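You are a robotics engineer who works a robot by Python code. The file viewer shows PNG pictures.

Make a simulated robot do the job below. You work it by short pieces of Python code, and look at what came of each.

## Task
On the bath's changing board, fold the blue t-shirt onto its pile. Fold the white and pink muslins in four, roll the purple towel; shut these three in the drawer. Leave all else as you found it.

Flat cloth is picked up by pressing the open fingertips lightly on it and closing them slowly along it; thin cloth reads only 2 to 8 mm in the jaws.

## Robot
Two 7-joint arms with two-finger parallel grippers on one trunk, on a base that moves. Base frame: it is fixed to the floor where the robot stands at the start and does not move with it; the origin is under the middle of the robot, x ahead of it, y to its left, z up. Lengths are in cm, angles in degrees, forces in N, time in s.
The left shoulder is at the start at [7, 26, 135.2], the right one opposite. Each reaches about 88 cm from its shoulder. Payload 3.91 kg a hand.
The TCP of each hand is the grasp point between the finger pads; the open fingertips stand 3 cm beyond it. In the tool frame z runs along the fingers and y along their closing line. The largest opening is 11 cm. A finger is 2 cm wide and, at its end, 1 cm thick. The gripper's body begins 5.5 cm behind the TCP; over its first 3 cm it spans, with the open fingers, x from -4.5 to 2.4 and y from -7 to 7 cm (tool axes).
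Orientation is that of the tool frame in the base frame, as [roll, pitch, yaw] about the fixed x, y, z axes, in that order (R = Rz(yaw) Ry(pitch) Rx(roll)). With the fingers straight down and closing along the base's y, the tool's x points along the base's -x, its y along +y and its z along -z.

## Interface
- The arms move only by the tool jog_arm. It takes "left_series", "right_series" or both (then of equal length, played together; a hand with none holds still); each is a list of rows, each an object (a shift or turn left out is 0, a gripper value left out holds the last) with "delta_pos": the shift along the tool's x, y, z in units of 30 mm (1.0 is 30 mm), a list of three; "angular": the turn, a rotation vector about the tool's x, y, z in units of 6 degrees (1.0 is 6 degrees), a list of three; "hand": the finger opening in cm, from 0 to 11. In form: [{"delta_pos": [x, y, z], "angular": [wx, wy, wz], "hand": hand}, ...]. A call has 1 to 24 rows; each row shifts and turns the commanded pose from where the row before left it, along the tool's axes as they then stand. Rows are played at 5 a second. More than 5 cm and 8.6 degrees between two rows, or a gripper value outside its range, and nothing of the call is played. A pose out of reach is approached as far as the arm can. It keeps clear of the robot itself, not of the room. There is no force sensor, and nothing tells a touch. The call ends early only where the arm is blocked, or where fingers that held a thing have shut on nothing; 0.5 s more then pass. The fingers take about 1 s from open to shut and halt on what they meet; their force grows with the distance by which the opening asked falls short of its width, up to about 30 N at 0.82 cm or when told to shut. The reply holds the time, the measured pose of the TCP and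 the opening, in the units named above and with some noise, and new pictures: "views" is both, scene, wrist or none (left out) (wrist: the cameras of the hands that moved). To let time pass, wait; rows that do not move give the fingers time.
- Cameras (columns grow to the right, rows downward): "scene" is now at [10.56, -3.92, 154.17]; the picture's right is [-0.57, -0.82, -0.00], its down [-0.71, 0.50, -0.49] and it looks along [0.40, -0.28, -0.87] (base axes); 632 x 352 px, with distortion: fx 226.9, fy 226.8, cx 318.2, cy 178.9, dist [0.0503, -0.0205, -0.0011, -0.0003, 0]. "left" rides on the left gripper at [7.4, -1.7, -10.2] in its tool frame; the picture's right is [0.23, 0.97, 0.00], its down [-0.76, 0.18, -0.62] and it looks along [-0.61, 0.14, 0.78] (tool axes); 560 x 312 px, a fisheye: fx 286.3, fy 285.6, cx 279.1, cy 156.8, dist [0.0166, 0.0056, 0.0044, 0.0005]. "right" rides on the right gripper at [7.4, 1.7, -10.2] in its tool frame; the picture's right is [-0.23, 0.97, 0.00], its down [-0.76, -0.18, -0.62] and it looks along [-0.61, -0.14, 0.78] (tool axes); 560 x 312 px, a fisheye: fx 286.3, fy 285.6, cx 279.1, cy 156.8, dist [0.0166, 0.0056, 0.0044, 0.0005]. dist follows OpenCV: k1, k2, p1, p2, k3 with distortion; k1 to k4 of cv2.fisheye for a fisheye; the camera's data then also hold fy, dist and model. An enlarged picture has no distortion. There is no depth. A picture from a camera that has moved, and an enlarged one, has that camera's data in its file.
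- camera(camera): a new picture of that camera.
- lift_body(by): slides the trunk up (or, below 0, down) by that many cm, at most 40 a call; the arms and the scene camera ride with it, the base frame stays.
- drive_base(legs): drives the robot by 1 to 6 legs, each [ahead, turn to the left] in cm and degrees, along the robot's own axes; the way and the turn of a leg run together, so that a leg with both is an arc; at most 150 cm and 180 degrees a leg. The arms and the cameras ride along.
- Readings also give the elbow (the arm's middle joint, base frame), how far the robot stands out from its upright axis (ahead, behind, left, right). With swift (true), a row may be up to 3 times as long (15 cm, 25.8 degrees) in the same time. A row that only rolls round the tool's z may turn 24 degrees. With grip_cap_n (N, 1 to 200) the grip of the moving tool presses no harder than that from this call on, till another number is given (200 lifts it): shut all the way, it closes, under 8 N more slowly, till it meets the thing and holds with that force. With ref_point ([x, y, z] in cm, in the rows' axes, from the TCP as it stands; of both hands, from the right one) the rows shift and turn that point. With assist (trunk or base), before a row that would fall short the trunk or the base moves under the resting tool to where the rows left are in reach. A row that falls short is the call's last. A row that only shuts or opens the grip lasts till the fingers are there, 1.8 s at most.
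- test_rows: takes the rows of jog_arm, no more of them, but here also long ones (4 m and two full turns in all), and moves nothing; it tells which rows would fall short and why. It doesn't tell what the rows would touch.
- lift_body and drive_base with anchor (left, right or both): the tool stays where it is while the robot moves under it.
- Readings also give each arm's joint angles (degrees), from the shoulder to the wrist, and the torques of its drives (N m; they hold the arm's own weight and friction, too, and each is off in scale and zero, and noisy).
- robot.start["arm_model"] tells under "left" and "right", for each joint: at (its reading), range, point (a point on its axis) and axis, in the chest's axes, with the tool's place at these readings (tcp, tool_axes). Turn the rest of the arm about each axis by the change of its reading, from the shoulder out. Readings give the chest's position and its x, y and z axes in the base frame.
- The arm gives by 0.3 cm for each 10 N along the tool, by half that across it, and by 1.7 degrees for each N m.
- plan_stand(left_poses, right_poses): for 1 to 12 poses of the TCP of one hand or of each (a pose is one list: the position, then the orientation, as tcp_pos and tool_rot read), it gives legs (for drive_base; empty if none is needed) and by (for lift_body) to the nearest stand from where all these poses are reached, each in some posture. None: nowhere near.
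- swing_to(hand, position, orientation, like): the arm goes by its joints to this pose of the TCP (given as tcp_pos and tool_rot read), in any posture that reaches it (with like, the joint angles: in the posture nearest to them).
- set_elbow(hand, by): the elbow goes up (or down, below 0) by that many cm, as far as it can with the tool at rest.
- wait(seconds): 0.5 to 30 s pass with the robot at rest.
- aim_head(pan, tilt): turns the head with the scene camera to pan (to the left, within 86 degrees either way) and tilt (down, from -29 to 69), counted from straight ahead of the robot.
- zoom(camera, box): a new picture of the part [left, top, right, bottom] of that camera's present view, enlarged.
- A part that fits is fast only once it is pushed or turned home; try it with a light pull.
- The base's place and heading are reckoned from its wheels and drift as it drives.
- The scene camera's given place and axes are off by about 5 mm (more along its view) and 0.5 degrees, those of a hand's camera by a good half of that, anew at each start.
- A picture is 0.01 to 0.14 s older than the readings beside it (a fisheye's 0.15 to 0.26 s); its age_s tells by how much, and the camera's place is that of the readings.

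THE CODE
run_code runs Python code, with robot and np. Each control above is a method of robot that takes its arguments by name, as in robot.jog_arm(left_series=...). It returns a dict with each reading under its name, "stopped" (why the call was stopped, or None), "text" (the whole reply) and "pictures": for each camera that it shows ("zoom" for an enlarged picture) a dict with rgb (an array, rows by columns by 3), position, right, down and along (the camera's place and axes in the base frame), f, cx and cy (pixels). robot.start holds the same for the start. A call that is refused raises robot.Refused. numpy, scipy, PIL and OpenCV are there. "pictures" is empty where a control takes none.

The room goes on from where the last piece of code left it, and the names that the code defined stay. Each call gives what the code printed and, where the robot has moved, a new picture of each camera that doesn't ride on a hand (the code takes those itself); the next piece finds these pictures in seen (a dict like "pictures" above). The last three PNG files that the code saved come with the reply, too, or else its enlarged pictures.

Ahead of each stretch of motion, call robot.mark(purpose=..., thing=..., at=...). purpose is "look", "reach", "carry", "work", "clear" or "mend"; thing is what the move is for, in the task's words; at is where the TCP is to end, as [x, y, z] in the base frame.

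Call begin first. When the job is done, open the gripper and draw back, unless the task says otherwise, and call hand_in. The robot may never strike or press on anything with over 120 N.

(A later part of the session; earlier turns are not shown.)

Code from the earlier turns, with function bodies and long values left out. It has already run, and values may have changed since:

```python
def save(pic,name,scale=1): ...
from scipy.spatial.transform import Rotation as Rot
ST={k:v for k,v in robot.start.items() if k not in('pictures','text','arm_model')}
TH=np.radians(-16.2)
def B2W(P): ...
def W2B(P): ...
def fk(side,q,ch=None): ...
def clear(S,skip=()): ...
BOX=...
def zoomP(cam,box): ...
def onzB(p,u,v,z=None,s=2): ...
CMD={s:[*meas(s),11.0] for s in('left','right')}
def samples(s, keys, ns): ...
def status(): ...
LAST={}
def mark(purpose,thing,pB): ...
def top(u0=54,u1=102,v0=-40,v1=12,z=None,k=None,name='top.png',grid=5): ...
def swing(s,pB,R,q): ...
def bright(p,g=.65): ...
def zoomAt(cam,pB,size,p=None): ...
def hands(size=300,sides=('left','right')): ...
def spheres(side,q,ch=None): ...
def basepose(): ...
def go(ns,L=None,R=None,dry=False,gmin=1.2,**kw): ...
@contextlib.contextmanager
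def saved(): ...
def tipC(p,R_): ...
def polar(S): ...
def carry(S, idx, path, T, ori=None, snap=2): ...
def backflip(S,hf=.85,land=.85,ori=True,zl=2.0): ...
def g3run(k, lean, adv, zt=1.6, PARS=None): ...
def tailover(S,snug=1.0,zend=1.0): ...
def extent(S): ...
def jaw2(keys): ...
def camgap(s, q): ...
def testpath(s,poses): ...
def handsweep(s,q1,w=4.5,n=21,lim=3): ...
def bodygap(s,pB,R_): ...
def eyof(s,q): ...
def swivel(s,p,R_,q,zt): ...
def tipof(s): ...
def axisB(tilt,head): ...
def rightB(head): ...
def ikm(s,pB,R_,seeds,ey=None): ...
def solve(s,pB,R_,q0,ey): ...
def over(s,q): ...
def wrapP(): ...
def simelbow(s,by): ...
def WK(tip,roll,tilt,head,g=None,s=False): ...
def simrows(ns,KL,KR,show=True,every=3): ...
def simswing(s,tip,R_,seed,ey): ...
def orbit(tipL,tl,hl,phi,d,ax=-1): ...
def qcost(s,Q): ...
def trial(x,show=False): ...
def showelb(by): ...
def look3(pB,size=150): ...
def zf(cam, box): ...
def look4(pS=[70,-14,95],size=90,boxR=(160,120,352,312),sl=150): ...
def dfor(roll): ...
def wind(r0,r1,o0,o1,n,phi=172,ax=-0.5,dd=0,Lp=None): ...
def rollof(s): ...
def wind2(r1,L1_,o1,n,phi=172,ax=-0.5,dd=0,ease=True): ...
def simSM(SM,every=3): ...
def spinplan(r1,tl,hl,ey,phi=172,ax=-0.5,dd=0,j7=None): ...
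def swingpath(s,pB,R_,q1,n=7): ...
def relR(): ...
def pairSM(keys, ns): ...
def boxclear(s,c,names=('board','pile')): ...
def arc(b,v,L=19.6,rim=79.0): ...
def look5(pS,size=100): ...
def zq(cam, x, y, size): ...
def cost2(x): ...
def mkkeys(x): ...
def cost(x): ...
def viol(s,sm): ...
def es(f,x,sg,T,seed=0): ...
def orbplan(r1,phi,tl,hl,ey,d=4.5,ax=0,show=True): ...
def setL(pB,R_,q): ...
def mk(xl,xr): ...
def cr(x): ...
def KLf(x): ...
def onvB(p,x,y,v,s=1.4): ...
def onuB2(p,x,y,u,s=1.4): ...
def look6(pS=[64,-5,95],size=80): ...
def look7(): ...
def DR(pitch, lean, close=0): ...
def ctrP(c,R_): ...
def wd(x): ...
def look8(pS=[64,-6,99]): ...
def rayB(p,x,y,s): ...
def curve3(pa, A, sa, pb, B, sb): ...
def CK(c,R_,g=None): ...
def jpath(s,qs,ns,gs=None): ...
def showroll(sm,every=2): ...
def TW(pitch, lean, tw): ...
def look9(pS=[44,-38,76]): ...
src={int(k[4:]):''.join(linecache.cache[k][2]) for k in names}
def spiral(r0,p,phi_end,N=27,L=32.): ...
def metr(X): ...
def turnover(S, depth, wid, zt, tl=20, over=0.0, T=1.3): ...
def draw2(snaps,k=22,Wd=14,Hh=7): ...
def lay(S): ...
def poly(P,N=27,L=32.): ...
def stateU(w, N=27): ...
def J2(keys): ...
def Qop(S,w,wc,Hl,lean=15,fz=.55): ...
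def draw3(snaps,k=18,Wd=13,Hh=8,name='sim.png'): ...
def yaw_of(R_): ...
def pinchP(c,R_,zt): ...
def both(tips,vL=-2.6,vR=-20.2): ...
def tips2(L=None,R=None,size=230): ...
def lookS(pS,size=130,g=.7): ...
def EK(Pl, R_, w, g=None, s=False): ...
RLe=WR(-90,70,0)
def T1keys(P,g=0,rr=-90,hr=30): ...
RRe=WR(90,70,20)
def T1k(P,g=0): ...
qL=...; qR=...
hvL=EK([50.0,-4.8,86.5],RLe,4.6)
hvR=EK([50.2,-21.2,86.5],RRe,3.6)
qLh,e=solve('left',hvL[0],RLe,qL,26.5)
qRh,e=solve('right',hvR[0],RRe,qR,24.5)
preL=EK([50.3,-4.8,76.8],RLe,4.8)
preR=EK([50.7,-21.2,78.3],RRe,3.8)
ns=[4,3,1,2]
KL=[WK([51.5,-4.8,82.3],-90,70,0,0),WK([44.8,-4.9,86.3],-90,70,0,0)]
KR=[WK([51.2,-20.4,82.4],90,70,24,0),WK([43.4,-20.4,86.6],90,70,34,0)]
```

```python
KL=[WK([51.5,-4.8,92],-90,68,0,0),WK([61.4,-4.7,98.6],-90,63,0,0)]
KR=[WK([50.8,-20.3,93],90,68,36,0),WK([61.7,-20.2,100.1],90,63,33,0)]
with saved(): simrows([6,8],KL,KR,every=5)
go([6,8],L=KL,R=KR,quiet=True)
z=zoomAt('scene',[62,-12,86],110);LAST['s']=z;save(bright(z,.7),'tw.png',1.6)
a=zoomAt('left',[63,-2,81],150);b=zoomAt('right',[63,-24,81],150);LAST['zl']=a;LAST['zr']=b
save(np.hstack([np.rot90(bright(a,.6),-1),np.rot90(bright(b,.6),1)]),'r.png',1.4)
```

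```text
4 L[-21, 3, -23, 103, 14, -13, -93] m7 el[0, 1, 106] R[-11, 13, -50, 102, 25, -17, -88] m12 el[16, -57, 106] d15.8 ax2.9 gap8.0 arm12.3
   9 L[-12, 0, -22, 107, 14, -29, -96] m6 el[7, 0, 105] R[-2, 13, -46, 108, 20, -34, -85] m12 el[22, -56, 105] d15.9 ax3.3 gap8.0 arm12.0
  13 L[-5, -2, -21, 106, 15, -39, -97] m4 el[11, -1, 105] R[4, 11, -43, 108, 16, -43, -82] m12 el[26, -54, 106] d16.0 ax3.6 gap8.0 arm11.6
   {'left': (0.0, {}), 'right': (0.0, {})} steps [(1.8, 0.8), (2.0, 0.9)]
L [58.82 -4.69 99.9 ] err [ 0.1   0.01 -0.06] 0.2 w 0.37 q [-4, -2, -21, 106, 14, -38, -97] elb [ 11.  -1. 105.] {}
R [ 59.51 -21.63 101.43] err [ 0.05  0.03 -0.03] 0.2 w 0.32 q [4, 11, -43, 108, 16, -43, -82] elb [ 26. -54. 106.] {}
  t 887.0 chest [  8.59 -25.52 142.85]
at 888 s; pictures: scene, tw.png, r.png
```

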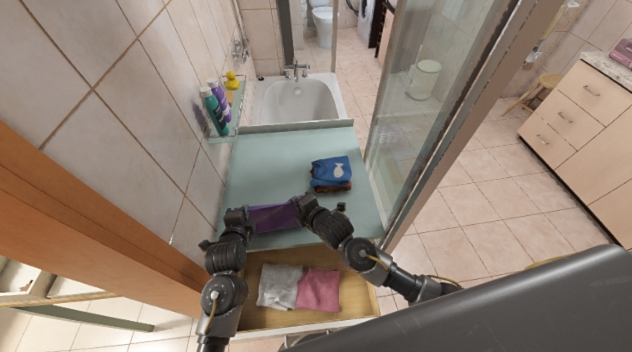

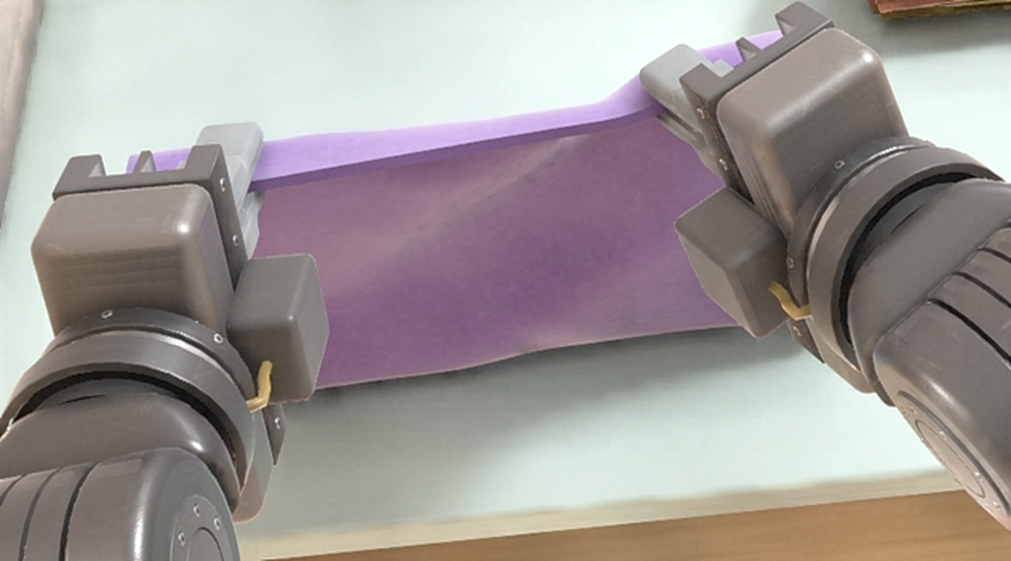

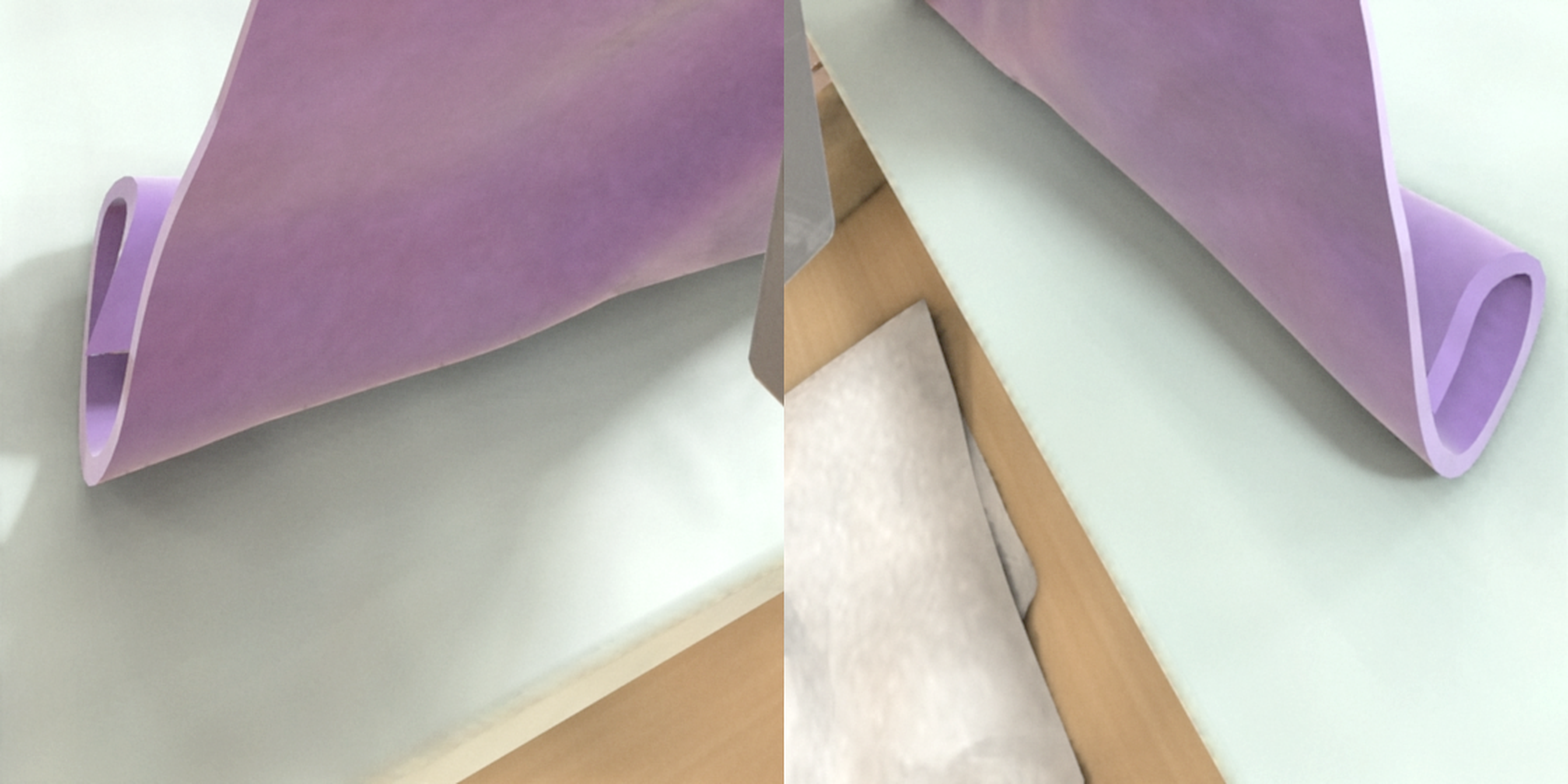

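```python
zs=LAST['s'];a=LAST['zl'];b=LAST['zr']
print('fold',[onzB(zs,x,y,80.5,1.6).round(1).tolist() for x,y in[(330,386),(430,373),(530,354),(630,339),(730,327)]])
uL=lambda x,y:(y,784-x);uR=lambda x,y:(784-y,x-784)
print('L end: fold',onzB(a,*uL(92,486),80.5,1.4).round(1),'flap edge',onzB(a,*uL(92,355),81.2,1.4).round(1),'far',onzB(a,*uL(125,177),81,1.4).round(1))
print('R end: fold',onzB(b,*uR(1450,478),80.5,1.4).round(1),'flap edge',onzB(b,*uR(1438,415),81.0,1.4).round(1),'far',onzB(b,*uR(1530,255),81,1.4).round(1))
```

```text
fold [[60.9, -3.9, 80.5], [61.1, -8.0, 80.5], [61.5, -12.3, 80.5], [61.7, -16.5, 80.5], [61.8, -20.8, 80.5]]
L end: fold [60.7 -1.  80.5] flap edge [62.8 -0.7 81.2] far [67.3 -0.9 81. ]
R end: fold [ 61.8 -25.1  80.5] flap edge [ 62.5 -24.7  81. ] far [ 67.  -24.5  81. ]
at 888 s; pictures: none, as the robot has not moved
```

```python
KL=[WK([64.6,-4.7,96.2],-90,58,0,0),WK([71.2,-4.7,89.3],-90,48,0,0),WK([76.9,-4.7,82.4],-90,38,0,0)]
KR=[WK([65.1,-20.2,97.3],90,58,31,0),WK([72.2,-20.2,89.7],90,48,26,0),WK([78.1,-20.2,82.4],90,38,20,0)]
ns=[4,6,6]
with saved(): simrows(ns,KL,KR,every=5)
c1=[round(boxclear('right',c,['board','pile']),1) for c in samples('right',KR,ns)];c2=[round(boxclear('left',c,['board','wall']),1) for c in samples('left',KL,ns)];print(min(c1),min(c2))
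assert min(c1)>1 and min(c2)>1
go(ns,L=KL,R=KR,quiet=True)
top(54,86,-29,3,z=81)
```

```text
4 L[3, -4, -19, 96, 13, -43, -96] m3 el[17, -1, 105] R[10, 9, -40, 97, 11, -46, -77] m10 el[29, -52, 106] d16.0 ax3.9 gap8.0 arm10.7
   9 L[15, -7, -16, 74, 9, -41, -92] m1 el[24, -2, 107] R[19, 3, -36, 75, 5, -44, -72] m7 el[34, -48, 108] d16.2 ax4.5 gap8.0 arm9.5
  14 L[32, -10, -13, 38, 6, -32, -89] m2 el[34, -2, 113] R[32, -6, -32, 41, 3, -35, -69] m4 el[41, -41, 113] d16.2 ax4.7 gap8.0 arm8.4
  15 L[36, -11, -12, 30, 6, -29, -88] m3 el[36, -2, 115] R[35, -7, -31, 35, 2, -33, -68] m4 el[42, -40, 114] d16.2 ax4.7 gap7.9 arm8.3
   {'left': (0.01, {}), 'right': (0.0, {})} steps [(1.8, 2.0), (1.8, 2.3)]
2.6 2.1
L [75.08 -4.64 84.75] err [ 0.03  0.06 -0.01] 0.1 w 0.37 q [36, -10, -14, 30, 5, -29, -86] elb [ 36.  -2. 115.] {}
R [ 76.36 -20.78  84.76] err [-0.    0.05 -0.  ] 0.2 w 0.3 q [35, -7, -32, 35, 2, -33, -68] elb [ 42. -40. 114.] {}
  t 891.7 chest [  8.55 -25.49 142.85]
at 892 s; pictures: scene, top.png
```

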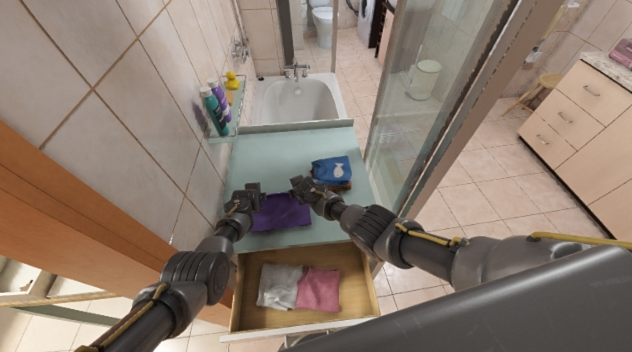

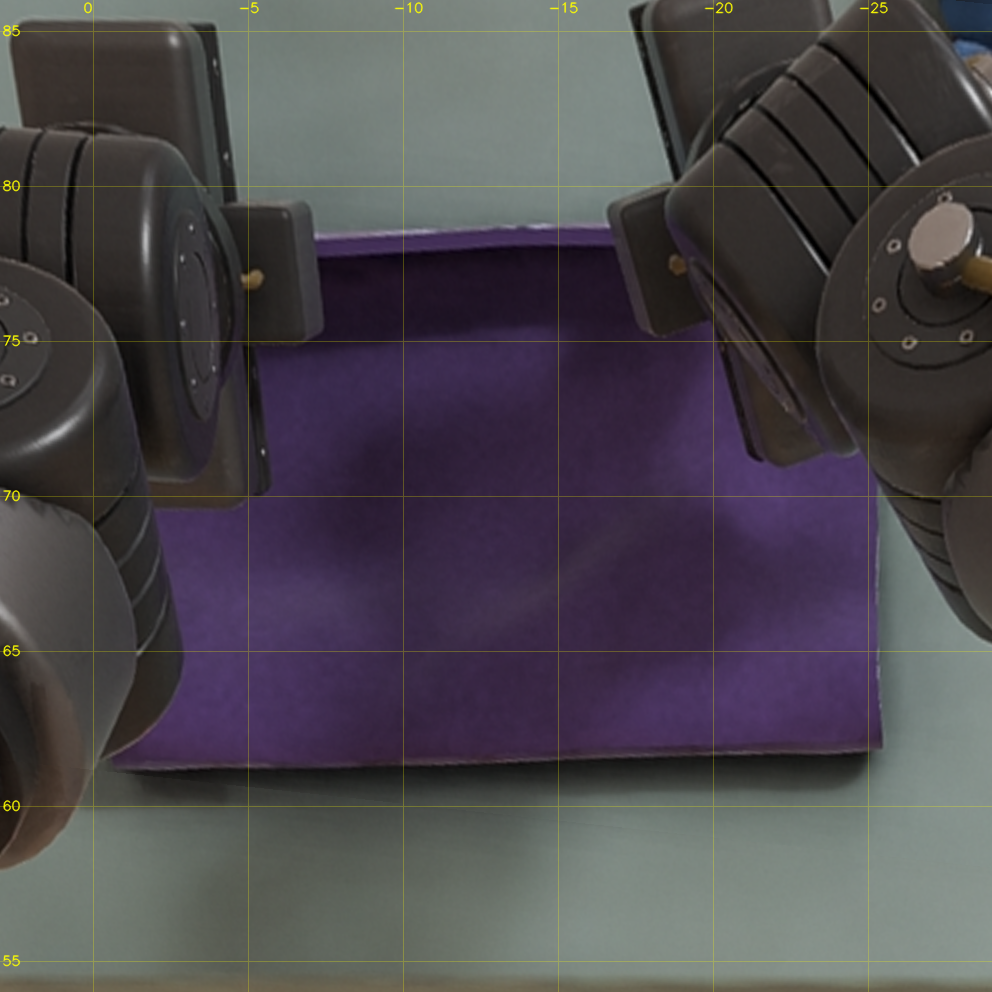

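```python
def FR(fw,lat,cam):
    # fingers down, tilted fw deg forward and lat deg to the left; jaws close along u; cam=+1: camera on the left
    f=np.array([np.tan(np.radians(fw)),np.tan(np.radians(lat)),-1.]);f/=np.linalg.norm(f)
    x=np.array([0,cam,0.]);x-=f*(x@f);x/=np.linalg.norm(x);return Rot.from_euler('z',TH).as_matrix()@np.c_[x,np.cross(f,x),f]
def TK(tip,R_,g=None,s=False):
    k=(tipC(tip,R_),R_,g);return k+('s',) if s else k
RLq=FR(4,-12,1);RRq=FR(4,12,-1)
KL=[WK([77.7,-4.7,83.1],-90,38,0,2.4,True),WK([78.6,-4.7,86.2],-90,36,0,3.5),TK([72,-5.3,88],FR(20,-7,1),6),TK([64.4,-5.8,85],RLq,7.4)]
KR=[WK([78.9,-19.9,83.1],90,38,20,2.4,True),WK([80,-19.6,86.2],90,36,20,3.5),TK([73,-19.7,88],FR(20,12,-1),6),TK([64.6,-19.8,85],RRq,7.4)]
ns=[3,3,5,6]
with saved(): simrows(ns,KL,KR,every=3)
c1=[round(boxclear('right',c,['board','pile']),1) for c in samples('right',KR,ns)];c2=[round(boxclear('left',c,['board','wall']),1) for c in samples('left',KL,ns)];print(min(c1),min(c2))
go(ns,L=KL,R=KR,dry=True)
```

```text
2 L[38, -10, -14, 28, 5, -29, -86] m3 el[37, -2, 115] R[37, -7, -32, 33, 2, -33, -67] m4 el[43, -39, 114] d15.9 ax4.7 gap7.6 arm8.0
   5 L[37, -10, -14, 36, 5, -39, -87] m3 el[37, -2, 115] R[38, -7, -30, 39, -1, -41, -67] m5 el[43, -40, 115] d15.7 ax4.8 gap7.2 arm7.5
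   8 L[33, -10, -10, 50, 0, -57, -88] m3 el[35, -1, 113] R[33, -7, -23, 52, -2, -57, -62] m4 el[41, -40, 113] d15.6 ax5.5 gap7.8 arm8.4
  11 L[30, -10, -4, 57, -4, -72, -89] m2 el[33, -2, 112] R[28, -10, -16, 61, -4, -70, -59] m2 el[38, -39, 111] d15.5 ax6.2 gap8.0 arm9.3
  14 L[29, -11, 1, 58, -7, -80, -90] m2 el[33, -2, 112] R[25, -12, -11, 63, -9, -77, -58] m0 el[36, -39, 111] d15.4 ax6.7 gap8.0 arm9.8
  16 L[28, -12, 3, 57, -7, -83, -90] m2 el[32, -3, 112] R[24, -12, -9, 62, -13, -79, -54] m-0 el[36, -39, 110] d15.3 ax6.9 gap8.0 arm9.9
   {'left': (0.0, {}), 'right': (0.01, {})} steps [(1.6, 4.2), (1.7, 6.4)]
2.6 2.0
rows 17 max step 1.7 cm 6.4 deg
  left q [28, -12, 3, 57, -7, -83, -90] ikerr 0.00 dq 7 maxJ5 7 elb [ 32.  -3. 112.] {}
  right q [24, -12, -9, 62, -13, -79, -54] ikerr 0.01 dq 6 maxJ5 13 elb [ 36. -39. 110.] {}
  test: every row is in reach
at 892 s; pictures: scene
```

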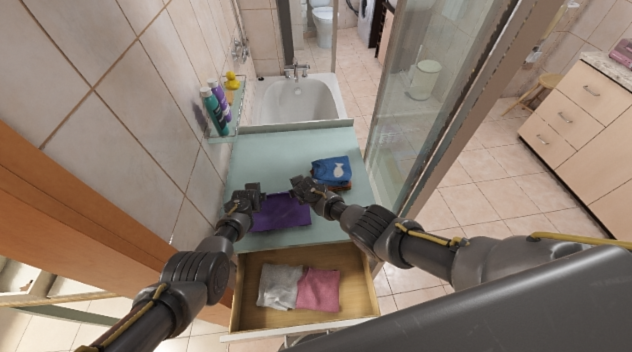

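```python
import inspect
status()
print(len(src))
print(KL);print(KR);print(ns)
top(50,95,-35,12,z=80.5)
hands(1.5) if False else None
```

```text
L [75.08 -4.64 84.75] err [ 0.03  0.06 -0.01] 0.1 w 0.37 q [36, -10, -14, 30, 5, -29, -86] elb [ 36.  -2. 115.] {}
R [ 76.36 -20.78  84.76] err [-0.    0.05 -0.  ] 0.2 w 0.3 q [35, -7, -32, 35, 2, -33, -68] elb [ 42. -40. 114.] {}
  t 891.7 chest [  8.55 -25.49 142.85]
526
[(array([75.85, -4.7 , 85.46]), array([[ 0.28,  0.76,  0.59],
       [ 0.96, -0.22, -0.17],
       [-0.  ,  0.62, -0.79]]), 2.4, 's'), (array([76.84, -4.7 , 88.63]), array([[ 0.28,  0.78,  0.56],
       [ 0.96, -0.23, -0.16],
       [-0.  ,  0.59, -0.81]]), 3.5), (array([70.98, -4.96, 90.8 ]), array([[ 0.31,  0.9 ,  0.29],
       [ 0.94, -0.26, -0.2 ],
       [-0.11,  0.34, -0.93]]), 6), (array([64.2 , -5.18, 87.93]), array([[ 0.29,  0.96,  0.01],
       [ 0.94, -0.28, -0.22],
       [-0.21,  0.07, -0.98]]), 7.4)]
[(array([ 77.16, -20.53,  85.46]), array([[ 0.07, -0.79,  0.61],
       [-1.  , -0.05,  0.04],
       [-0.  , -0.62, -0.79]]), 2.4, 's'), (array([ 78.34, -20.2 ,  88.63]), array([[ 0.07, -0.81,  0.59],
       [-1.  , -0.05,  0.04],
       [-0.  , -0.59, -0.81]]), 3.5), (array([ 71.99, -20.29,  90.76]), array([[-0.21, -0.9 ,  0.38],
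       [-0.96,  0.26,  0.09],
       [-0.18, -0.34, -0.92]]), 6), (array([ 64.4 , -20.42,  87.93]), array([[-0.26, -0.96,  0.12],
       [-0.94,  0.28,  0.18],
       [-0.21, -0.07, -0.98]]), 7.4)]
[3, 3, 5, 6]
at 892 s; pictures: top.png
```

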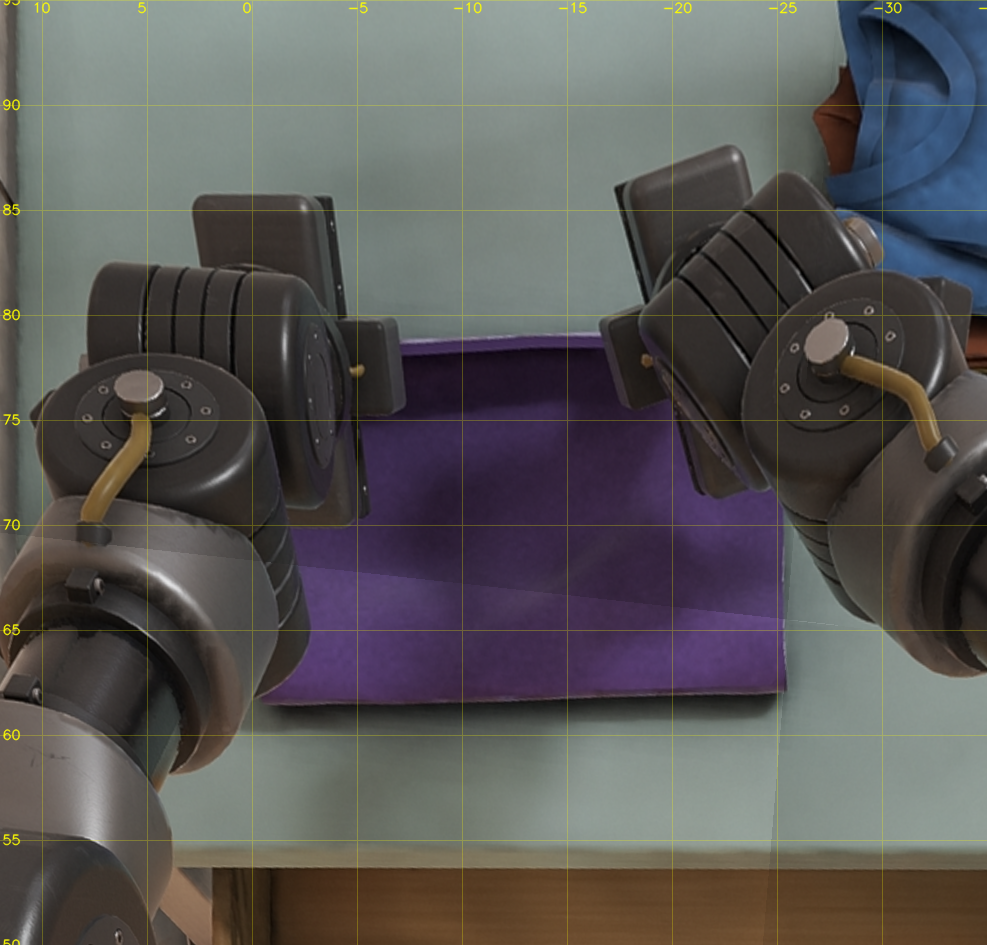

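```python
import re
def showdef(name):
    ks=list(src.keys()) if isinstance(src,dict) else list(range(len(src)))
    for k in ks[::-1]:
        s=src[k]
        m=re.search(r'^(def|class) '+name+r'[\(:].*?(?=^\S)',s+'\nX',re.S|re.M)
        if m and 'showdef' not in s:
            print(m.group(0).rstrip()); return
    print('no',name)
for n in ['FR','WR','DR','OR','TK','CK','WK','EK','go','swing','solve','simrows','swingpath','handsweep','boxclear','eyof','hands','samples']:
    showdef(n)
```

```text
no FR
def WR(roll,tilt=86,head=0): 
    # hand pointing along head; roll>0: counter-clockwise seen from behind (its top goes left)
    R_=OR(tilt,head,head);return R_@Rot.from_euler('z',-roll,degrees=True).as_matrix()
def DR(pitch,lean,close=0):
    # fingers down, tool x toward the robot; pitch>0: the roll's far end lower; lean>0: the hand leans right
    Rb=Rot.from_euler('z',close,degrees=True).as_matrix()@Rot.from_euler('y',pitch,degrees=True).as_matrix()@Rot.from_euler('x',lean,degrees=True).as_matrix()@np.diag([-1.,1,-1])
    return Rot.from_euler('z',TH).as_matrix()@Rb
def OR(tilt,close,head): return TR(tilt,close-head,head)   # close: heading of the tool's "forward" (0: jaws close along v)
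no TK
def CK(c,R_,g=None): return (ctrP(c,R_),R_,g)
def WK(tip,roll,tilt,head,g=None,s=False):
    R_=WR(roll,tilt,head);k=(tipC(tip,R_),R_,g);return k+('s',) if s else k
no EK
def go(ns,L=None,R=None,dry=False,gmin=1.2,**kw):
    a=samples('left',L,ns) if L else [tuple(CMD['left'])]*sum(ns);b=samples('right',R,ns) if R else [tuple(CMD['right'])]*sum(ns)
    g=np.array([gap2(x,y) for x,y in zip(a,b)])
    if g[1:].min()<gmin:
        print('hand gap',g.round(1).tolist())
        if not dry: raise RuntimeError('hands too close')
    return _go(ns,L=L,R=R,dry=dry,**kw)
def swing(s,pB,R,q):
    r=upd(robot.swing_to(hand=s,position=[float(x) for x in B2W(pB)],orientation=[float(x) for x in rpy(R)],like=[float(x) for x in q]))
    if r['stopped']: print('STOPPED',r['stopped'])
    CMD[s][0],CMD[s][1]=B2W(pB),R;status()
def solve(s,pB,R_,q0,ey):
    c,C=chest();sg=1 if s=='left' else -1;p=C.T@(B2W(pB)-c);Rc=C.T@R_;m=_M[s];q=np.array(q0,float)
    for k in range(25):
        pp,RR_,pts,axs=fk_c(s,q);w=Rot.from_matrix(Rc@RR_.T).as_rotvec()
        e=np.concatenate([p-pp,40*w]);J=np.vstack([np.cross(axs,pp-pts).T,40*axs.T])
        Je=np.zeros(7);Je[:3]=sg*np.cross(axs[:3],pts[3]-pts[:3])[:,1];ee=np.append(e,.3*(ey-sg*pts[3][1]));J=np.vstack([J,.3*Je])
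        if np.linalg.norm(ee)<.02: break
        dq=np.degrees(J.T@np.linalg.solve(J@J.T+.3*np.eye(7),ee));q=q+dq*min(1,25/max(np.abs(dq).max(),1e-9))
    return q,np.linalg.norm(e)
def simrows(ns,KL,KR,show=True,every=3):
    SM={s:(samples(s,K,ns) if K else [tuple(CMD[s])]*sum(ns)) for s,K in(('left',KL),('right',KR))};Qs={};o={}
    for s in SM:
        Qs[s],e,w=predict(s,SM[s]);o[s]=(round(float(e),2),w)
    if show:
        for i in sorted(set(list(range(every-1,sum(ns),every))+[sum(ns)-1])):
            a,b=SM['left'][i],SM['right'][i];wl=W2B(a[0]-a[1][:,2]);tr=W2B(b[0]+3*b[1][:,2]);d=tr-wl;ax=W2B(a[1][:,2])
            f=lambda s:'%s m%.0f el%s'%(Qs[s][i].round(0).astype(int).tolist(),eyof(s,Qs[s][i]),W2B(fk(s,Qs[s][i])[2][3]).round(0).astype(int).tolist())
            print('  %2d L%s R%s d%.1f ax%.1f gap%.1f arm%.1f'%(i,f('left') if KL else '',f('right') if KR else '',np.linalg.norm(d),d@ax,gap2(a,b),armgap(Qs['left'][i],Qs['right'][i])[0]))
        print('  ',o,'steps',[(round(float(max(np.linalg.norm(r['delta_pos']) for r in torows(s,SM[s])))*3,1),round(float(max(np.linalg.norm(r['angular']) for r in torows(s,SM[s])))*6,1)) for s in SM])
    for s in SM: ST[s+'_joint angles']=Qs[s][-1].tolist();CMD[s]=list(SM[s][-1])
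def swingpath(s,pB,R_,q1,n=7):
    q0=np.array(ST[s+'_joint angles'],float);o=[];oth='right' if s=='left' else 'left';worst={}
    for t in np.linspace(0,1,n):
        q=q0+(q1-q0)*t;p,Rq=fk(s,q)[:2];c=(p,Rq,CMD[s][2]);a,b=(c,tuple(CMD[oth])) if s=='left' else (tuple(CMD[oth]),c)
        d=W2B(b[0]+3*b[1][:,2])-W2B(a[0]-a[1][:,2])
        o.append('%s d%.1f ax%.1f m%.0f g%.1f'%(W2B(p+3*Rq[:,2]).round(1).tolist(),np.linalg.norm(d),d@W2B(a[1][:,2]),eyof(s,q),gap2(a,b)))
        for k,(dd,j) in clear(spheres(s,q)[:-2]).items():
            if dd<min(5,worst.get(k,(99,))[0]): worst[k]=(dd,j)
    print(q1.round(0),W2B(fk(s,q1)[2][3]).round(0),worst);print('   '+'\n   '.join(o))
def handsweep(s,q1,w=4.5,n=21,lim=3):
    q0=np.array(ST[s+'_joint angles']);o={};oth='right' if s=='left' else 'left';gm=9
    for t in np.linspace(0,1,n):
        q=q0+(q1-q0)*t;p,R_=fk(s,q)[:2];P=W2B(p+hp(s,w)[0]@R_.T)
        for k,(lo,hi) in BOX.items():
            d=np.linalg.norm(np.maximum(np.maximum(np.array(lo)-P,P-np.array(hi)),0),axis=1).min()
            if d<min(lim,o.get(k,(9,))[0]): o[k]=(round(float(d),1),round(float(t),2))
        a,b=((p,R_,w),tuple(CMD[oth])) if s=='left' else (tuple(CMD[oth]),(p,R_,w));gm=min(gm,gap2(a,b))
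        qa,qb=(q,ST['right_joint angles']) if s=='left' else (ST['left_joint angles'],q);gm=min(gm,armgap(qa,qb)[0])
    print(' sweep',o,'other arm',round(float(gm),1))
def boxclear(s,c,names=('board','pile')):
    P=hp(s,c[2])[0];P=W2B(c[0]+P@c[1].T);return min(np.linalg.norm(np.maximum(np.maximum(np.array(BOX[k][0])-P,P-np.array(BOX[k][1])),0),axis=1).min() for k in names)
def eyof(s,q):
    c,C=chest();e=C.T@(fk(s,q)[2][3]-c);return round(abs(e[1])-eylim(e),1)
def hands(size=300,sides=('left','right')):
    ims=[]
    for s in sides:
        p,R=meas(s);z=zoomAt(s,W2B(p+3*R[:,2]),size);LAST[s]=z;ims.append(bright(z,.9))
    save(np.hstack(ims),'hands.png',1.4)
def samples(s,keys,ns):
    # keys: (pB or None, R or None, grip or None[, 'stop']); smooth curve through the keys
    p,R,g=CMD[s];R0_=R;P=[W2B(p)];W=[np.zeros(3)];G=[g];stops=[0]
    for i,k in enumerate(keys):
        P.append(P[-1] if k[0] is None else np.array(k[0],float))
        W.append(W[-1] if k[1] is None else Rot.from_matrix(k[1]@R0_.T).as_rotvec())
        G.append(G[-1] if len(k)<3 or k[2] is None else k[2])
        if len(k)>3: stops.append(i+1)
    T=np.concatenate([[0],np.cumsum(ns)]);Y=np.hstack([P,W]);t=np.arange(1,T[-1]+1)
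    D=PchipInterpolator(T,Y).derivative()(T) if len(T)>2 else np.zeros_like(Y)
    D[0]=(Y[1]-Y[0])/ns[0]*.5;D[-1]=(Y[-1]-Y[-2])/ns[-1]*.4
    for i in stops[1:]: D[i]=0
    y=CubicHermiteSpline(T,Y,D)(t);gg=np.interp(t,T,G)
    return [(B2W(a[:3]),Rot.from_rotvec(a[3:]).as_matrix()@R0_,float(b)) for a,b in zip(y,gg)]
at 892 s; pictures: none, as the robot has not moved
```

```python
a=zoomP('left',[0,0,560,312]);b=zoomP('right',[0,0,560,312])
save(np.hstack([bright(a,.75),bright(b,.75)]),'r.png',1.4)
print(basepose())
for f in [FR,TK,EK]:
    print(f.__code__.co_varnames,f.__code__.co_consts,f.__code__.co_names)
def showR(R):
    Rb=Rot.from_euler('z',-TH,degrees=True).as_matrix()@R
    print('x',Rb[:,0].round(2),'y',Rb[:,1].round(2),'z',Rb[:,2].round(2))
showR(FR(4,-12,1));showR(FR(4,12,-1));showR(FR(40,-12,1));showR(CMD['left'][1]);showR(CMD['right'][1])
print(BOX)
```

```text
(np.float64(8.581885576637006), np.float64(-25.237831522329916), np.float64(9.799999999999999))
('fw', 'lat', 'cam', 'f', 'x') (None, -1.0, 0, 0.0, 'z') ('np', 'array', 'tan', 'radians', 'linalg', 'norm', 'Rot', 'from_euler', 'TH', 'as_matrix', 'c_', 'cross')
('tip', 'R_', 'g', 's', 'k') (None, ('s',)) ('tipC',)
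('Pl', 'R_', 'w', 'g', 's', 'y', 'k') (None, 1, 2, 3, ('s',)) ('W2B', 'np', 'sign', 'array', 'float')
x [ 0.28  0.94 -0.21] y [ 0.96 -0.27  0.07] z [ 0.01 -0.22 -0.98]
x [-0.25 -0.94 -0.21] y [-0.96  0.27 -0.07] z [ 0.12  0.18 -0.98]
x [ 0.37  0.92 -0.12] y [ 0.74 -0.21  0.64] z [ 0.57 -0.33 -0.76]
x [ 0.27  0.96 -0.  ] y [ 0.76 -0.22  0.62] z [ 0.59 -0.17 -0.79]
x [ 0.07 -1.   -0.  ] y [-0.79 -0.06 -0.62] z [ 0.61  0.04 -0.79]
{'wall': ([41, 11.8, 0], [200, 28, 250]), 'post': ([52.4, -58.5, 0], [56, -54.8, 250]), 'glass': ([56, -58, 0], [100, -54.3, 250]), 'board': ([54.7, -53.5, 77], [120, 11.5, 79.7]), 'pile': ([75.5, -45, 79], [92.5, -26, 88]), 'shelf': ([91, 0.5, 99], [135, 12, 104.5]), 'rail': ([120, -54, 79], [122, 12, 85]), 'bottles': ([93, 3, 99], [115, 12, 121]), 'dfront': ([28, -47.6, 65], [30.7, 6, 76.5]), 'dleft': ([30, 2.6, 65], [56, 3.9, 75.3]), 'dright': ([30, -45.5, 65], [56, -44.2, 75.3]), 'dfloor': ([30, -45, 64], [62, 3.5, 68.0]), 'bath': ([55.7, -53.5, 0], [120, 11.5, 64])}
at 892 s; pictures: r.png
```

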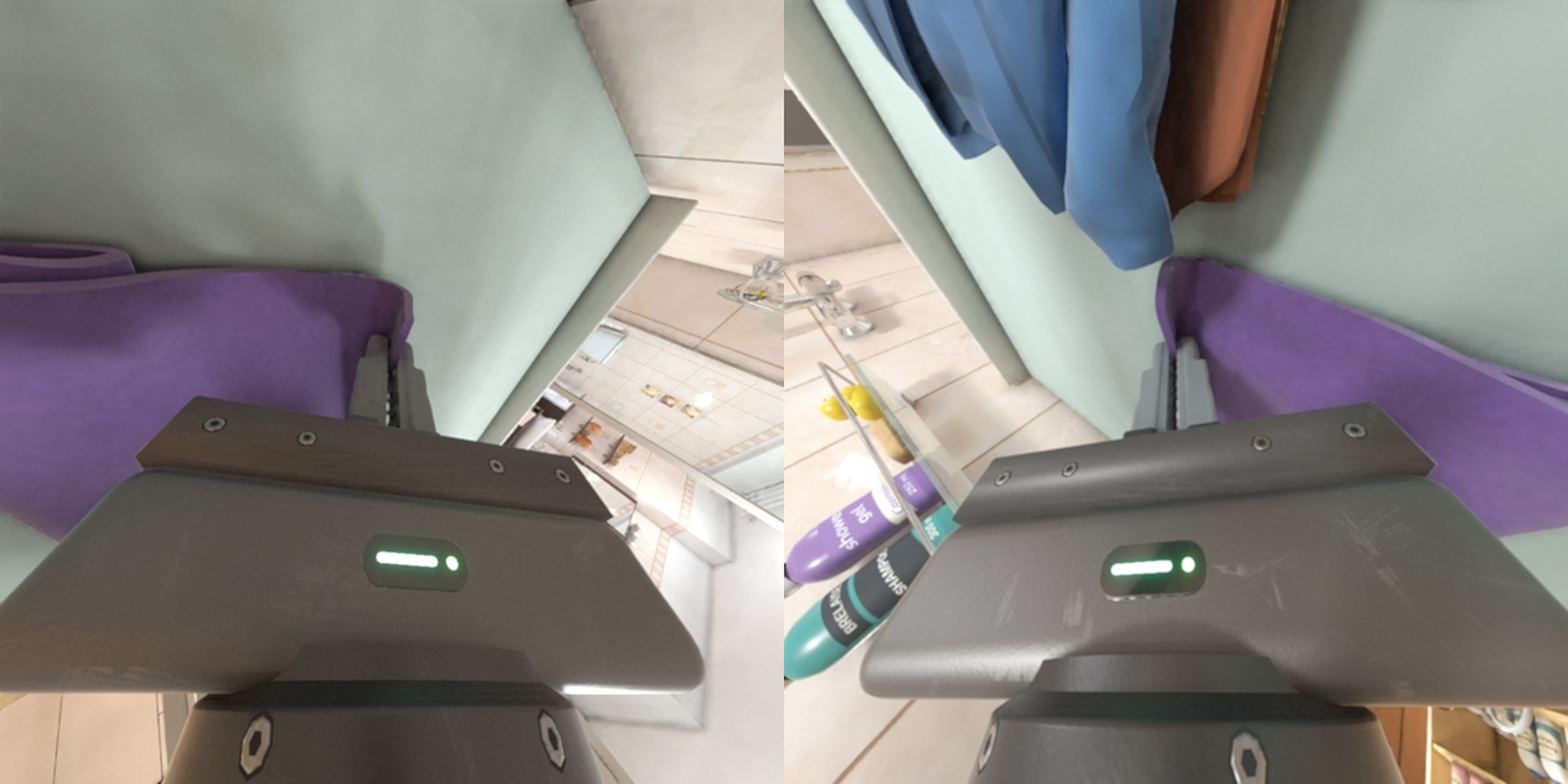

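```python
qL=np.array(ST['left_joint angles']);qR=np.array(ST['right_joint angles'])
def show(s,tip,R_,q0,ey):
    q,e=solve(s,tipC(tip,R_),R_,q0,ey);cl={k:round(float(v[0]),1) for k,v in clear(spheres(s,q)[:-2]).items() if v[0]<6}
    return '%s e%.2f m%.1f el%s %s'%(q.round(0).astype(int).tolist(),e,eyof(s,q),W2B(fk(s,q)[2][3]).round(0).astype(int).tolist(),cl)
for lat in (-12,-20):
  for ey in (24,27,30):
    print('L',lat,ey,show('left',[64.3,-5.8,80.2],FR(4,lat,1),[30,-10,-14,50,5,-70,-86],ey))
for lat in (12,20):
  for ey in (24,27,30,33):
    print('R',lat,ey,show('right',[64.5,-19.8,80.2],FR(4,lat,-1),[30,-7,-32,50,2,-70,-68],ey))
```

```text
L -12 24 [38, -2, -15, 33, -41, -59, -49] e0.01 m8.8 el[37, 4, 115] {'wall': 3.0}
L -12 27 [48, 3, -43, 21, -56, -36, -22] e4.27 m11.9 el[40, 6, 119] {'wall': -0.3}
L -12 30 [49, 6, -46, 23, -61, -34, -15] e8.03 m13.7 el[40, 8, 120] {'wall': -2.3}
L -20 24 [38, -3, 0, 29, -39, -60, -63] e0.00 m8.8 el[37, 4, 115] {'wall': 1.0}
L -20 27 [40, 1, -6, 27, -48, -56, -51] e3.42 m11.5 el[37, 6, 116] {'wall': -2.3}
L -20 30 [49, 6, -35, 16, -59, -31, -28] e7.89 m14.6 el[40, 9, 120] {'wall': -5.0}
R 12 24 [45, 0, -58, 37, -51, -36, 13] e0.08 m9.0 el[47, -43, 117] {}
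R 12 27 [46, 2, -64, 39, -51, -32, 19] e0.46 m9.9 el[47, -43, 118] {}
R 12 30 [52, 4, -82, 41, -53, -19, 34] e3.69 m11.6 el[49, -44, 120] {'post': 5.0}
R 12 33 [52, 6, -81, 42, -56, -21, 35] e5.08 m13.0 el[50, -46, 120] {'post': 3.7, 'glass': 4.9, 'pile': 5.7}
R 20 24 [33, -1, -26, 44, -45, -49, -16] e0.00 m7.9 el[42, -44, 113] {}
R 20 27 [51, 6, -86, 44, -44, -12, 34] e0.04 m12.9 el[49, -46, 119] {'post': 3.6, 'glass': 4.9}
R 20 30 [51, 7, -84, 46, -45, -13, 33] e0.43 m13.6 el[49, -46, 119] {'post': 3.0, 'glass': 4.4}
R 20 33 [55, 10, -98, 49, -44, -4, 43] e4.78 m15.7 el[51, -48, 121] {'post': 1.1, 'glass': 2.3}
at 892 s; pictures: none, as the robot has not moved
```

```python
for lat in (-8,-12):
  for ey in (20,21.5,23):
    print('L',lat,ey,show('left',[64.3,-5.8,80.2],FR(4,lat,1),[30,-10,-14,50,5,-70,-86],ey))
    print('  hover',show('left',[64.3,-5.2,85],FR(4,lat,1),[30,-10,-14,50,5,-70,-86],ey))
for lat in (12,16):
  for ey in (19,21,23):
    print('R',lat,ey,show('right',[64.5,-19.8,80.2],FR(4,lat,-1),[30,-7,-32,50,2,-70,-68],ey))
    print('  hover',show('right',[64.5,-20.6,85],FR(4,lat,-1),[30,-7,-32,50,2,-70,-68],ey))
with saved():
    simrows(ns[:2],KL[:2],KR[:2],every=2)
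```

```text
L -8 20 [31, -9, -5, 44, -10, -72, -82] e0.00 m3.6 el[34, -1, 112] {'wall': 5.7}
  hover [28, -9, -3, 58, -14, -83, -79] e0.01 m3.1 el[32, -1, 111] {'wall': 5.1}
L -8 21.5 [33, -6, -9, 42, -22, -69, -69] e0.00 m5.4 el[34, 1, 113] {'wall': 5.7}
  hover [30, -7, -4, 55, -30, -81, -64] e0.00 m4.9 el[33, 1, 112] {'wall': 5.1}
L -8 23 [36, -3, -15, 38, -33, -65, -54] e0.01 m7.4 el[36, 2, 114] {'wall': 4.6}
  hover [33, -4, -7, 51, -42, -77, -50] e0.00 m6.9 el[34, 2, 113] {'wall': 3.9}
L -12 20 [31, -9, 1, 43, -12, -71, -85] e0.00 m3.6 el[34, -1, 113] {'wall': 4.9}
  hover [29, -9, 3, 56, -20, -82, -78] e0.01 m3.1 el[32, -1, 112] {'wall': 4.3}
L -12 21.5 [33, -7, -3, 41, -23, -69, -72] e0.01 m5.4 el[34, 1, 113] {'wall': 4.9}
  hover [31, -7, 2, 54, -34, -80, -64] e0.00 m5.0 el[33, 1, 112] {'wall': 3.9}
L -12 23 [35, -4, -9, 37, -33, -65, -60] e0.00 m7.3 el[35, 2, 114] {'wall': 3.9}
  hover [33, -4, -2, 50, -44, -76, -52] e0.00 m6.9 el[34, 2, 113] {'wall': 2.6}
R 12 19 [27, -10, -13, 49, -19, -68, -47] e0.00 m1.8 el[38, -40, 111] {}
  hover [24, -10, -9, 62, -25, -79, -44] e0.00 m1.3 el[37, -40, 110] {}
R 12 21 [31, -6, -21, 46, -32, -63, -29] e0.00 m4.4 el[40, -41, 112] {}
  hover [28, -7, -13, 59, -41, -75, -26] e0.00 m3.9 el[39, -42, 111] {}
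R 12 23 [38, -2, -38, 40, -45, -51, -6] e0.01 m7.6 el[44, -43, 114] {}
  hover [32, -3, -21, 55, -52, -69, -9] e0.01 m6.7 el[41, -43, 112] {}
R 16 19 [26, -10, -8, 50, -21, -66, -50] e0.00 m1.6 el[37, -40, 111] {}
  hover [24, -10, -4, 63, -30, -77, -43] e0.00 m1.2 el[36, -40, 110] {}
R 16 21 [28, -6, -15, 48, -32, -62, -35] e0.02 m4.1 el[39, -42, 111] {}
  hover [26, -7, -8, 60, -43, -73, -28] e0.00 m3.7 el[38, -42, 111] {}
R 16 23 [33, -3, -26, 44, -42, -55, -18] e0.01 m6.8 el[42, -43, 113] {}
  hover [29, -3, -15, 57, -52, -68, -14] e0.01 m6.3 el[40, -43, 111] {}
   1 L[37, -10, -14, 29, 5, -29, -86] m3 el[37, -2, 115] R[36, -7, -32, 33, 2, -33, -67] m4 el[43, -40, 114] d16.0 ax4.7 gap7.7 arm8.0
   3 L[37, -10, -14, 30, 5, -32, -86] m3 el[37, -2, 115] R[37, -7, -31, 34, 1, -35, -67] m4 el[43, -40, 115] d15.9 ax4.8 gap7.5 arm7.9
   5 L[37, -10, -14, 36, 5, -39, -87] m3 el[37, -2, 115] R[38, -7, -30, 39, -1, -41, -67] m5 el[43, -40, 115] d15.7 ax4.8 gap7.2 arm7.5
   {'left': (0.0, {}), 'right': (0.01, {})} steps [(1.5, 0.9), (1.5, 0.9)]
at 892 s; pictures: none, as the robot has not moved
```

```python
mark('clear','purple towel',KL[1][0])
go(ns[:2],L=KL[:2],R=KR[:2],quiet=True)
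top(50,95,-35,12,z=80.5)
a=zoomP('left',[0,0,560,312]);b=zoomP('right',[0,0,560,312])
save(np.hstack([bright(a,.75),bright(b,.75)]),'r.png',1.2)
```

```text
L [76.85 -4.65 88.59] err [ 0.01  0.05 -0.04] 0.4 w 3.54 q [37, -10, -14, 36, 5, -39, -87] elb [ 37.  -2. 115.] {}
R [ 78.35 -20.26  88.62] err [ 0.01 -0.06 -0.01] 0.2 w 3.52 q [38, -6, -31, 39, -1, -41, -67] elb [ 43. -40. 115.] {}
  t 893.4 chest [  8.55 -25.5  142.85]
at 893 s; pictures: scene, top.png, r.png
```

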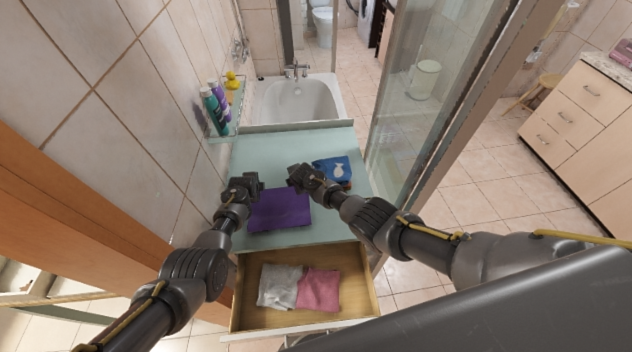

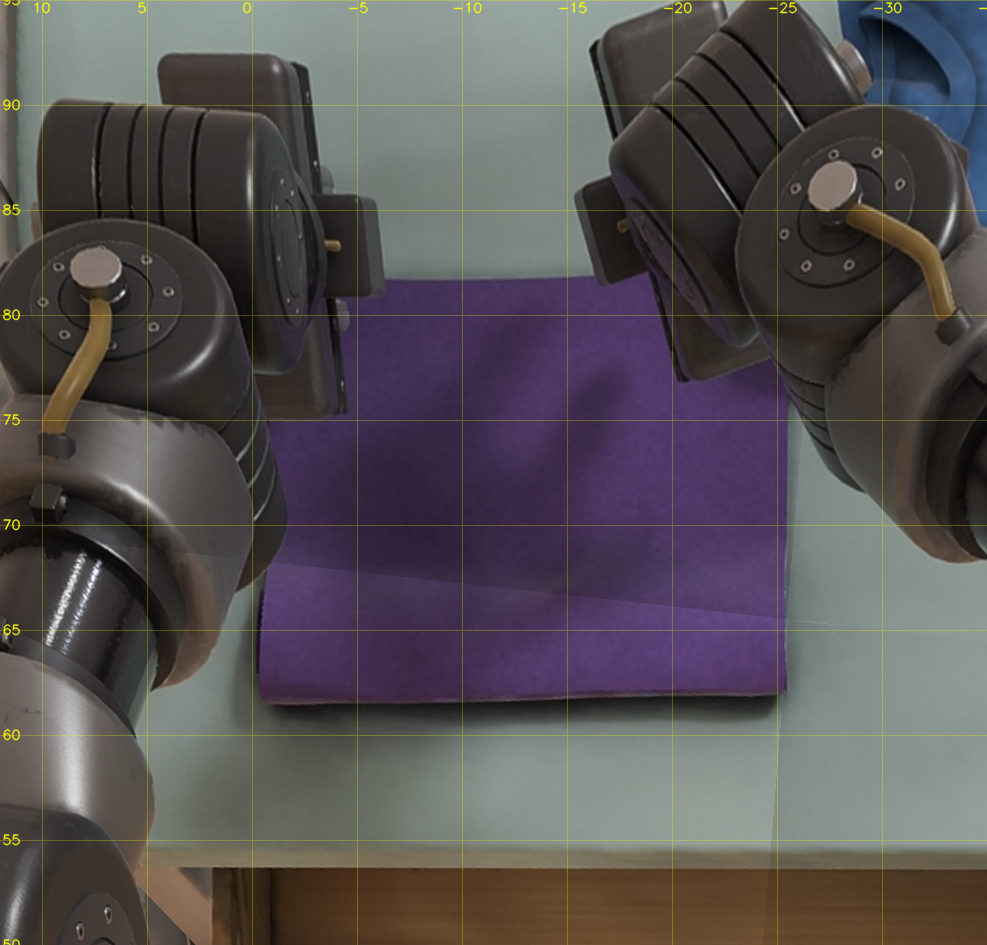

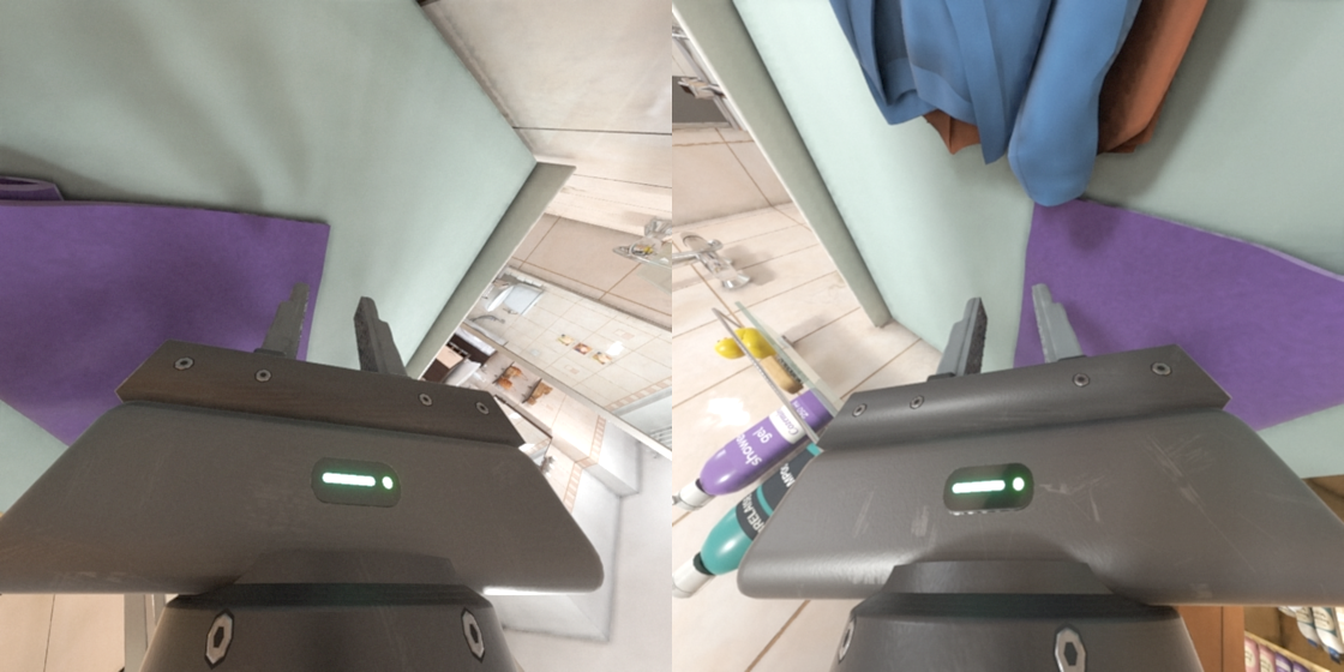

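```python
HL=(np.array([64.6,-5.2,85.0]),FR(12,-12,1));HR=(np.array([64.8,-20.5,85.0]),FR(12,12,-1))
qHL,e=solve('left',tipC(*HL),HL[1],[30,-10,-14,50,5,-70,-86],21.5);print(e)
qHR,e=solve('right',tipC(*HR),HR[1],[30,-7,-32,50,2,-70,-68],21);print(e)
with saved():
    swingpath('left',tipC(*HL),HL[1],qHL);handsweep('left',qHL,3.5)
    ST['left_joint angles']=qHL.tolist();CMD['left'][0],CMD['left'][1]=B2W(tipC(*HL)),HL[1]
    swingpath('right',tipC(*HR),HR[1],qHR);handsweep('right',qHR,3.5)
    ST['right_joint angles']=qHR.tolist();CMD['right'][0],CMD['right'][1]=B2W(tipC(*HR)),HR[1]
    KL=[TK([64.3,-5.6,82.5],FR(7,-12,1),7.4),TK([64.2,-5.8,80.3],FR(4,-12,1),7.4)]
    KR=[TK([64.5,-20,82.5],FR(7,12,-1),7.4),TK([64.4,-19.8,80.3],FR(4,12,-1),7.4)]
    simrows([4,4],KL,KR,every=4)
    KL=[TK([64.2,-5.8,86],FR(15,-12,1)),TK([66,-5.8,96],FR(45,-12,1)),TK([70,-5.8,88],FR(45,-12,1)),TK([74,-5.8,81.5],FR(40,-12,1))]
    KR=[TK([64.4,-19.8,86],FR(15,12,-1)),TK([66,-19.8,96],FR(45,12,-1)),TK([70,-19.8,88],FR(45,12,-1)),TK([74,-19.8,81.5],FR(40,12,-1))]
    simrows([4,6,4,4],KL,KR,every=2)
```

```text
3.512715910752781e-05
0.00021641855158591013
[ 25.  -7.  -0.  63. -29. -76. -70.] [ 30.  -0. 110.] {'wall': (4.3, 15)}
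   [78.6, -4.7, 86.2] d15.7 ax4.8 m3 g7.2
   [76.7, -6.0, 85.5] d15.2 ax6.2 m3 g7.0
   [74.5, -6.8, 85.1] d15.4 ax7.3 m4 g7.3
   [72.2, -7.2, 84.9] d16.3 ax8.1 m4 g7.9
   [69.8, -7.0, 84.9] d17.8 ax8.7 m4 g8.0
   [67.2, -6.4, 84.9] d19.9 ax9.0 m4 g8.0
   [64.6, -5.2, 85.0] d22.4 ax8.9 m4 g8.0
 sweep {} other arm 7.0
[ 21.  -6. -19.  69. -20. -73. -41.] [ 35. -42. 109.] {'pile': (4.9, 13)}
   [80.0, -19.6, 86.2] d22.3 ax8.9 m5 g8.0
   [77.2, -18.8, 85.5] d20.0 ax8.9 m4 g8.0
   [74.5, -18.4, 85.0] d18.1 ax8.7 m4 g8.0
   [71.9, -18.4, 84.8] d16.7 ax8.4 m4 g8.0
   [69.4, -18.7, 84.7] d16.0 ax8.0 m4 g8.0
   [67.1, -19.4, 84.8] d15.9 ax7.6 m3 g8.0
   [64.8, -20.5, 85.0] d16.6 ax7.2 m3 g8.0
 sweep {} other arm 8.0
   3 L[28, -7, -1, 52, -26, -74, -70] m5 el[32, 0, 111] R[24, -8, -16, 59, -21, -71, -43] m2 el[37, -41, 110] d15.7 ax7.0 gap8.0 arm10.3
   7 L[32, -7, -3, 42, -24, -69, -72] m5 el[34, 1, 113] R[27, -9, -14, 49, -21, -68, -44] m2 el[38, -40, 111] d15.3 ax6.9 gap8.0 arm9.9
   {'left': (0.0, {}), 'right': (0.01, {})} steps [(0.7, 1.5), (0.7, 1.5)]
   1 L[27, -7, -2, 55, -27, -73, -70] m4 el[31, 0, 111] R[23, -8, -17, 61, -20, -71, -42] m2 el[36, -41, 110] d15.3 ax6.9 gap8.0 arm9.9
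   3 L[22, -7, -1, 69, -30, -75, -69] m3 el[28, 0, 109] R[20, -5, -23, 73, -18, -73, -40] m3 el[34, -43, 109] d15.3 ax6.9 gap8.0 arm9.8
   5 L[16, -5, -4, 82, -29, -72, -68] m3 el[25, 0, 108] R[20, 2, -38, 84, -8, -73, -35] m7 el[35, -47, 108] d15.3 ax6.7 gap8.0 arm9.4
   7 L[12, 0, -13, 93, -21, -64, -67] m5 el[22, 2, 106] R[29, 12, -63, 92, 11, -73, -29] m14 el[40, -52, 111] d15.2 ax6.3 gap8.0 arm8.9
   9 L[11, 2, -17, 96, -14, -59, -69] m7 el[21, 4, 106] R[36, 15, -79, 94, 23, -74, -27] m16 el[43, -53, 113] d15.1 ax6.1 gap7.8 arm8.6
  11 L[13, 2, -19, 88, -11, -53, -71] m7 el[22, 4, 107] R[34, 13, -76, 86, 20, -68, -26] m15 el[42, -52, 112] d15.1 ax6.1 gap7.8 arm8.6
  13 L[16, 1, -20, 74, -9, -42, -73] m6 el[24, 3, 107] R[33, 10, -73, 72, 17, -57, -24] m13 el[41, -50, 112] d15.1 ax6.1 gap7.8 arm8.6
  15 L[22, -1, -20, 58, -9, -35, -73] m6 el[28, 3, 109] R[33, 6, -69, 59, 10, -48, -22] m10 el[41, -47, 112] d15.1 ax6.2 gap7.9 arm8.7
  17 L[29, -3, -19, 42, -10, -29, -74] m6 el[32, 2, 111] R[35, 1, -65, 46, 4, -40, -20] m8 el[42, -44, 113] d15.2 ax6.2 gap8.0 arm8.9
   {'left': (0.01, {}), 'right': (0.0, {'post': (3.4, 5)})} steps [(2.9, 6.8), (2.9, 6.8)]
at 893 s; pictures: none, as the robot has not moved
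```

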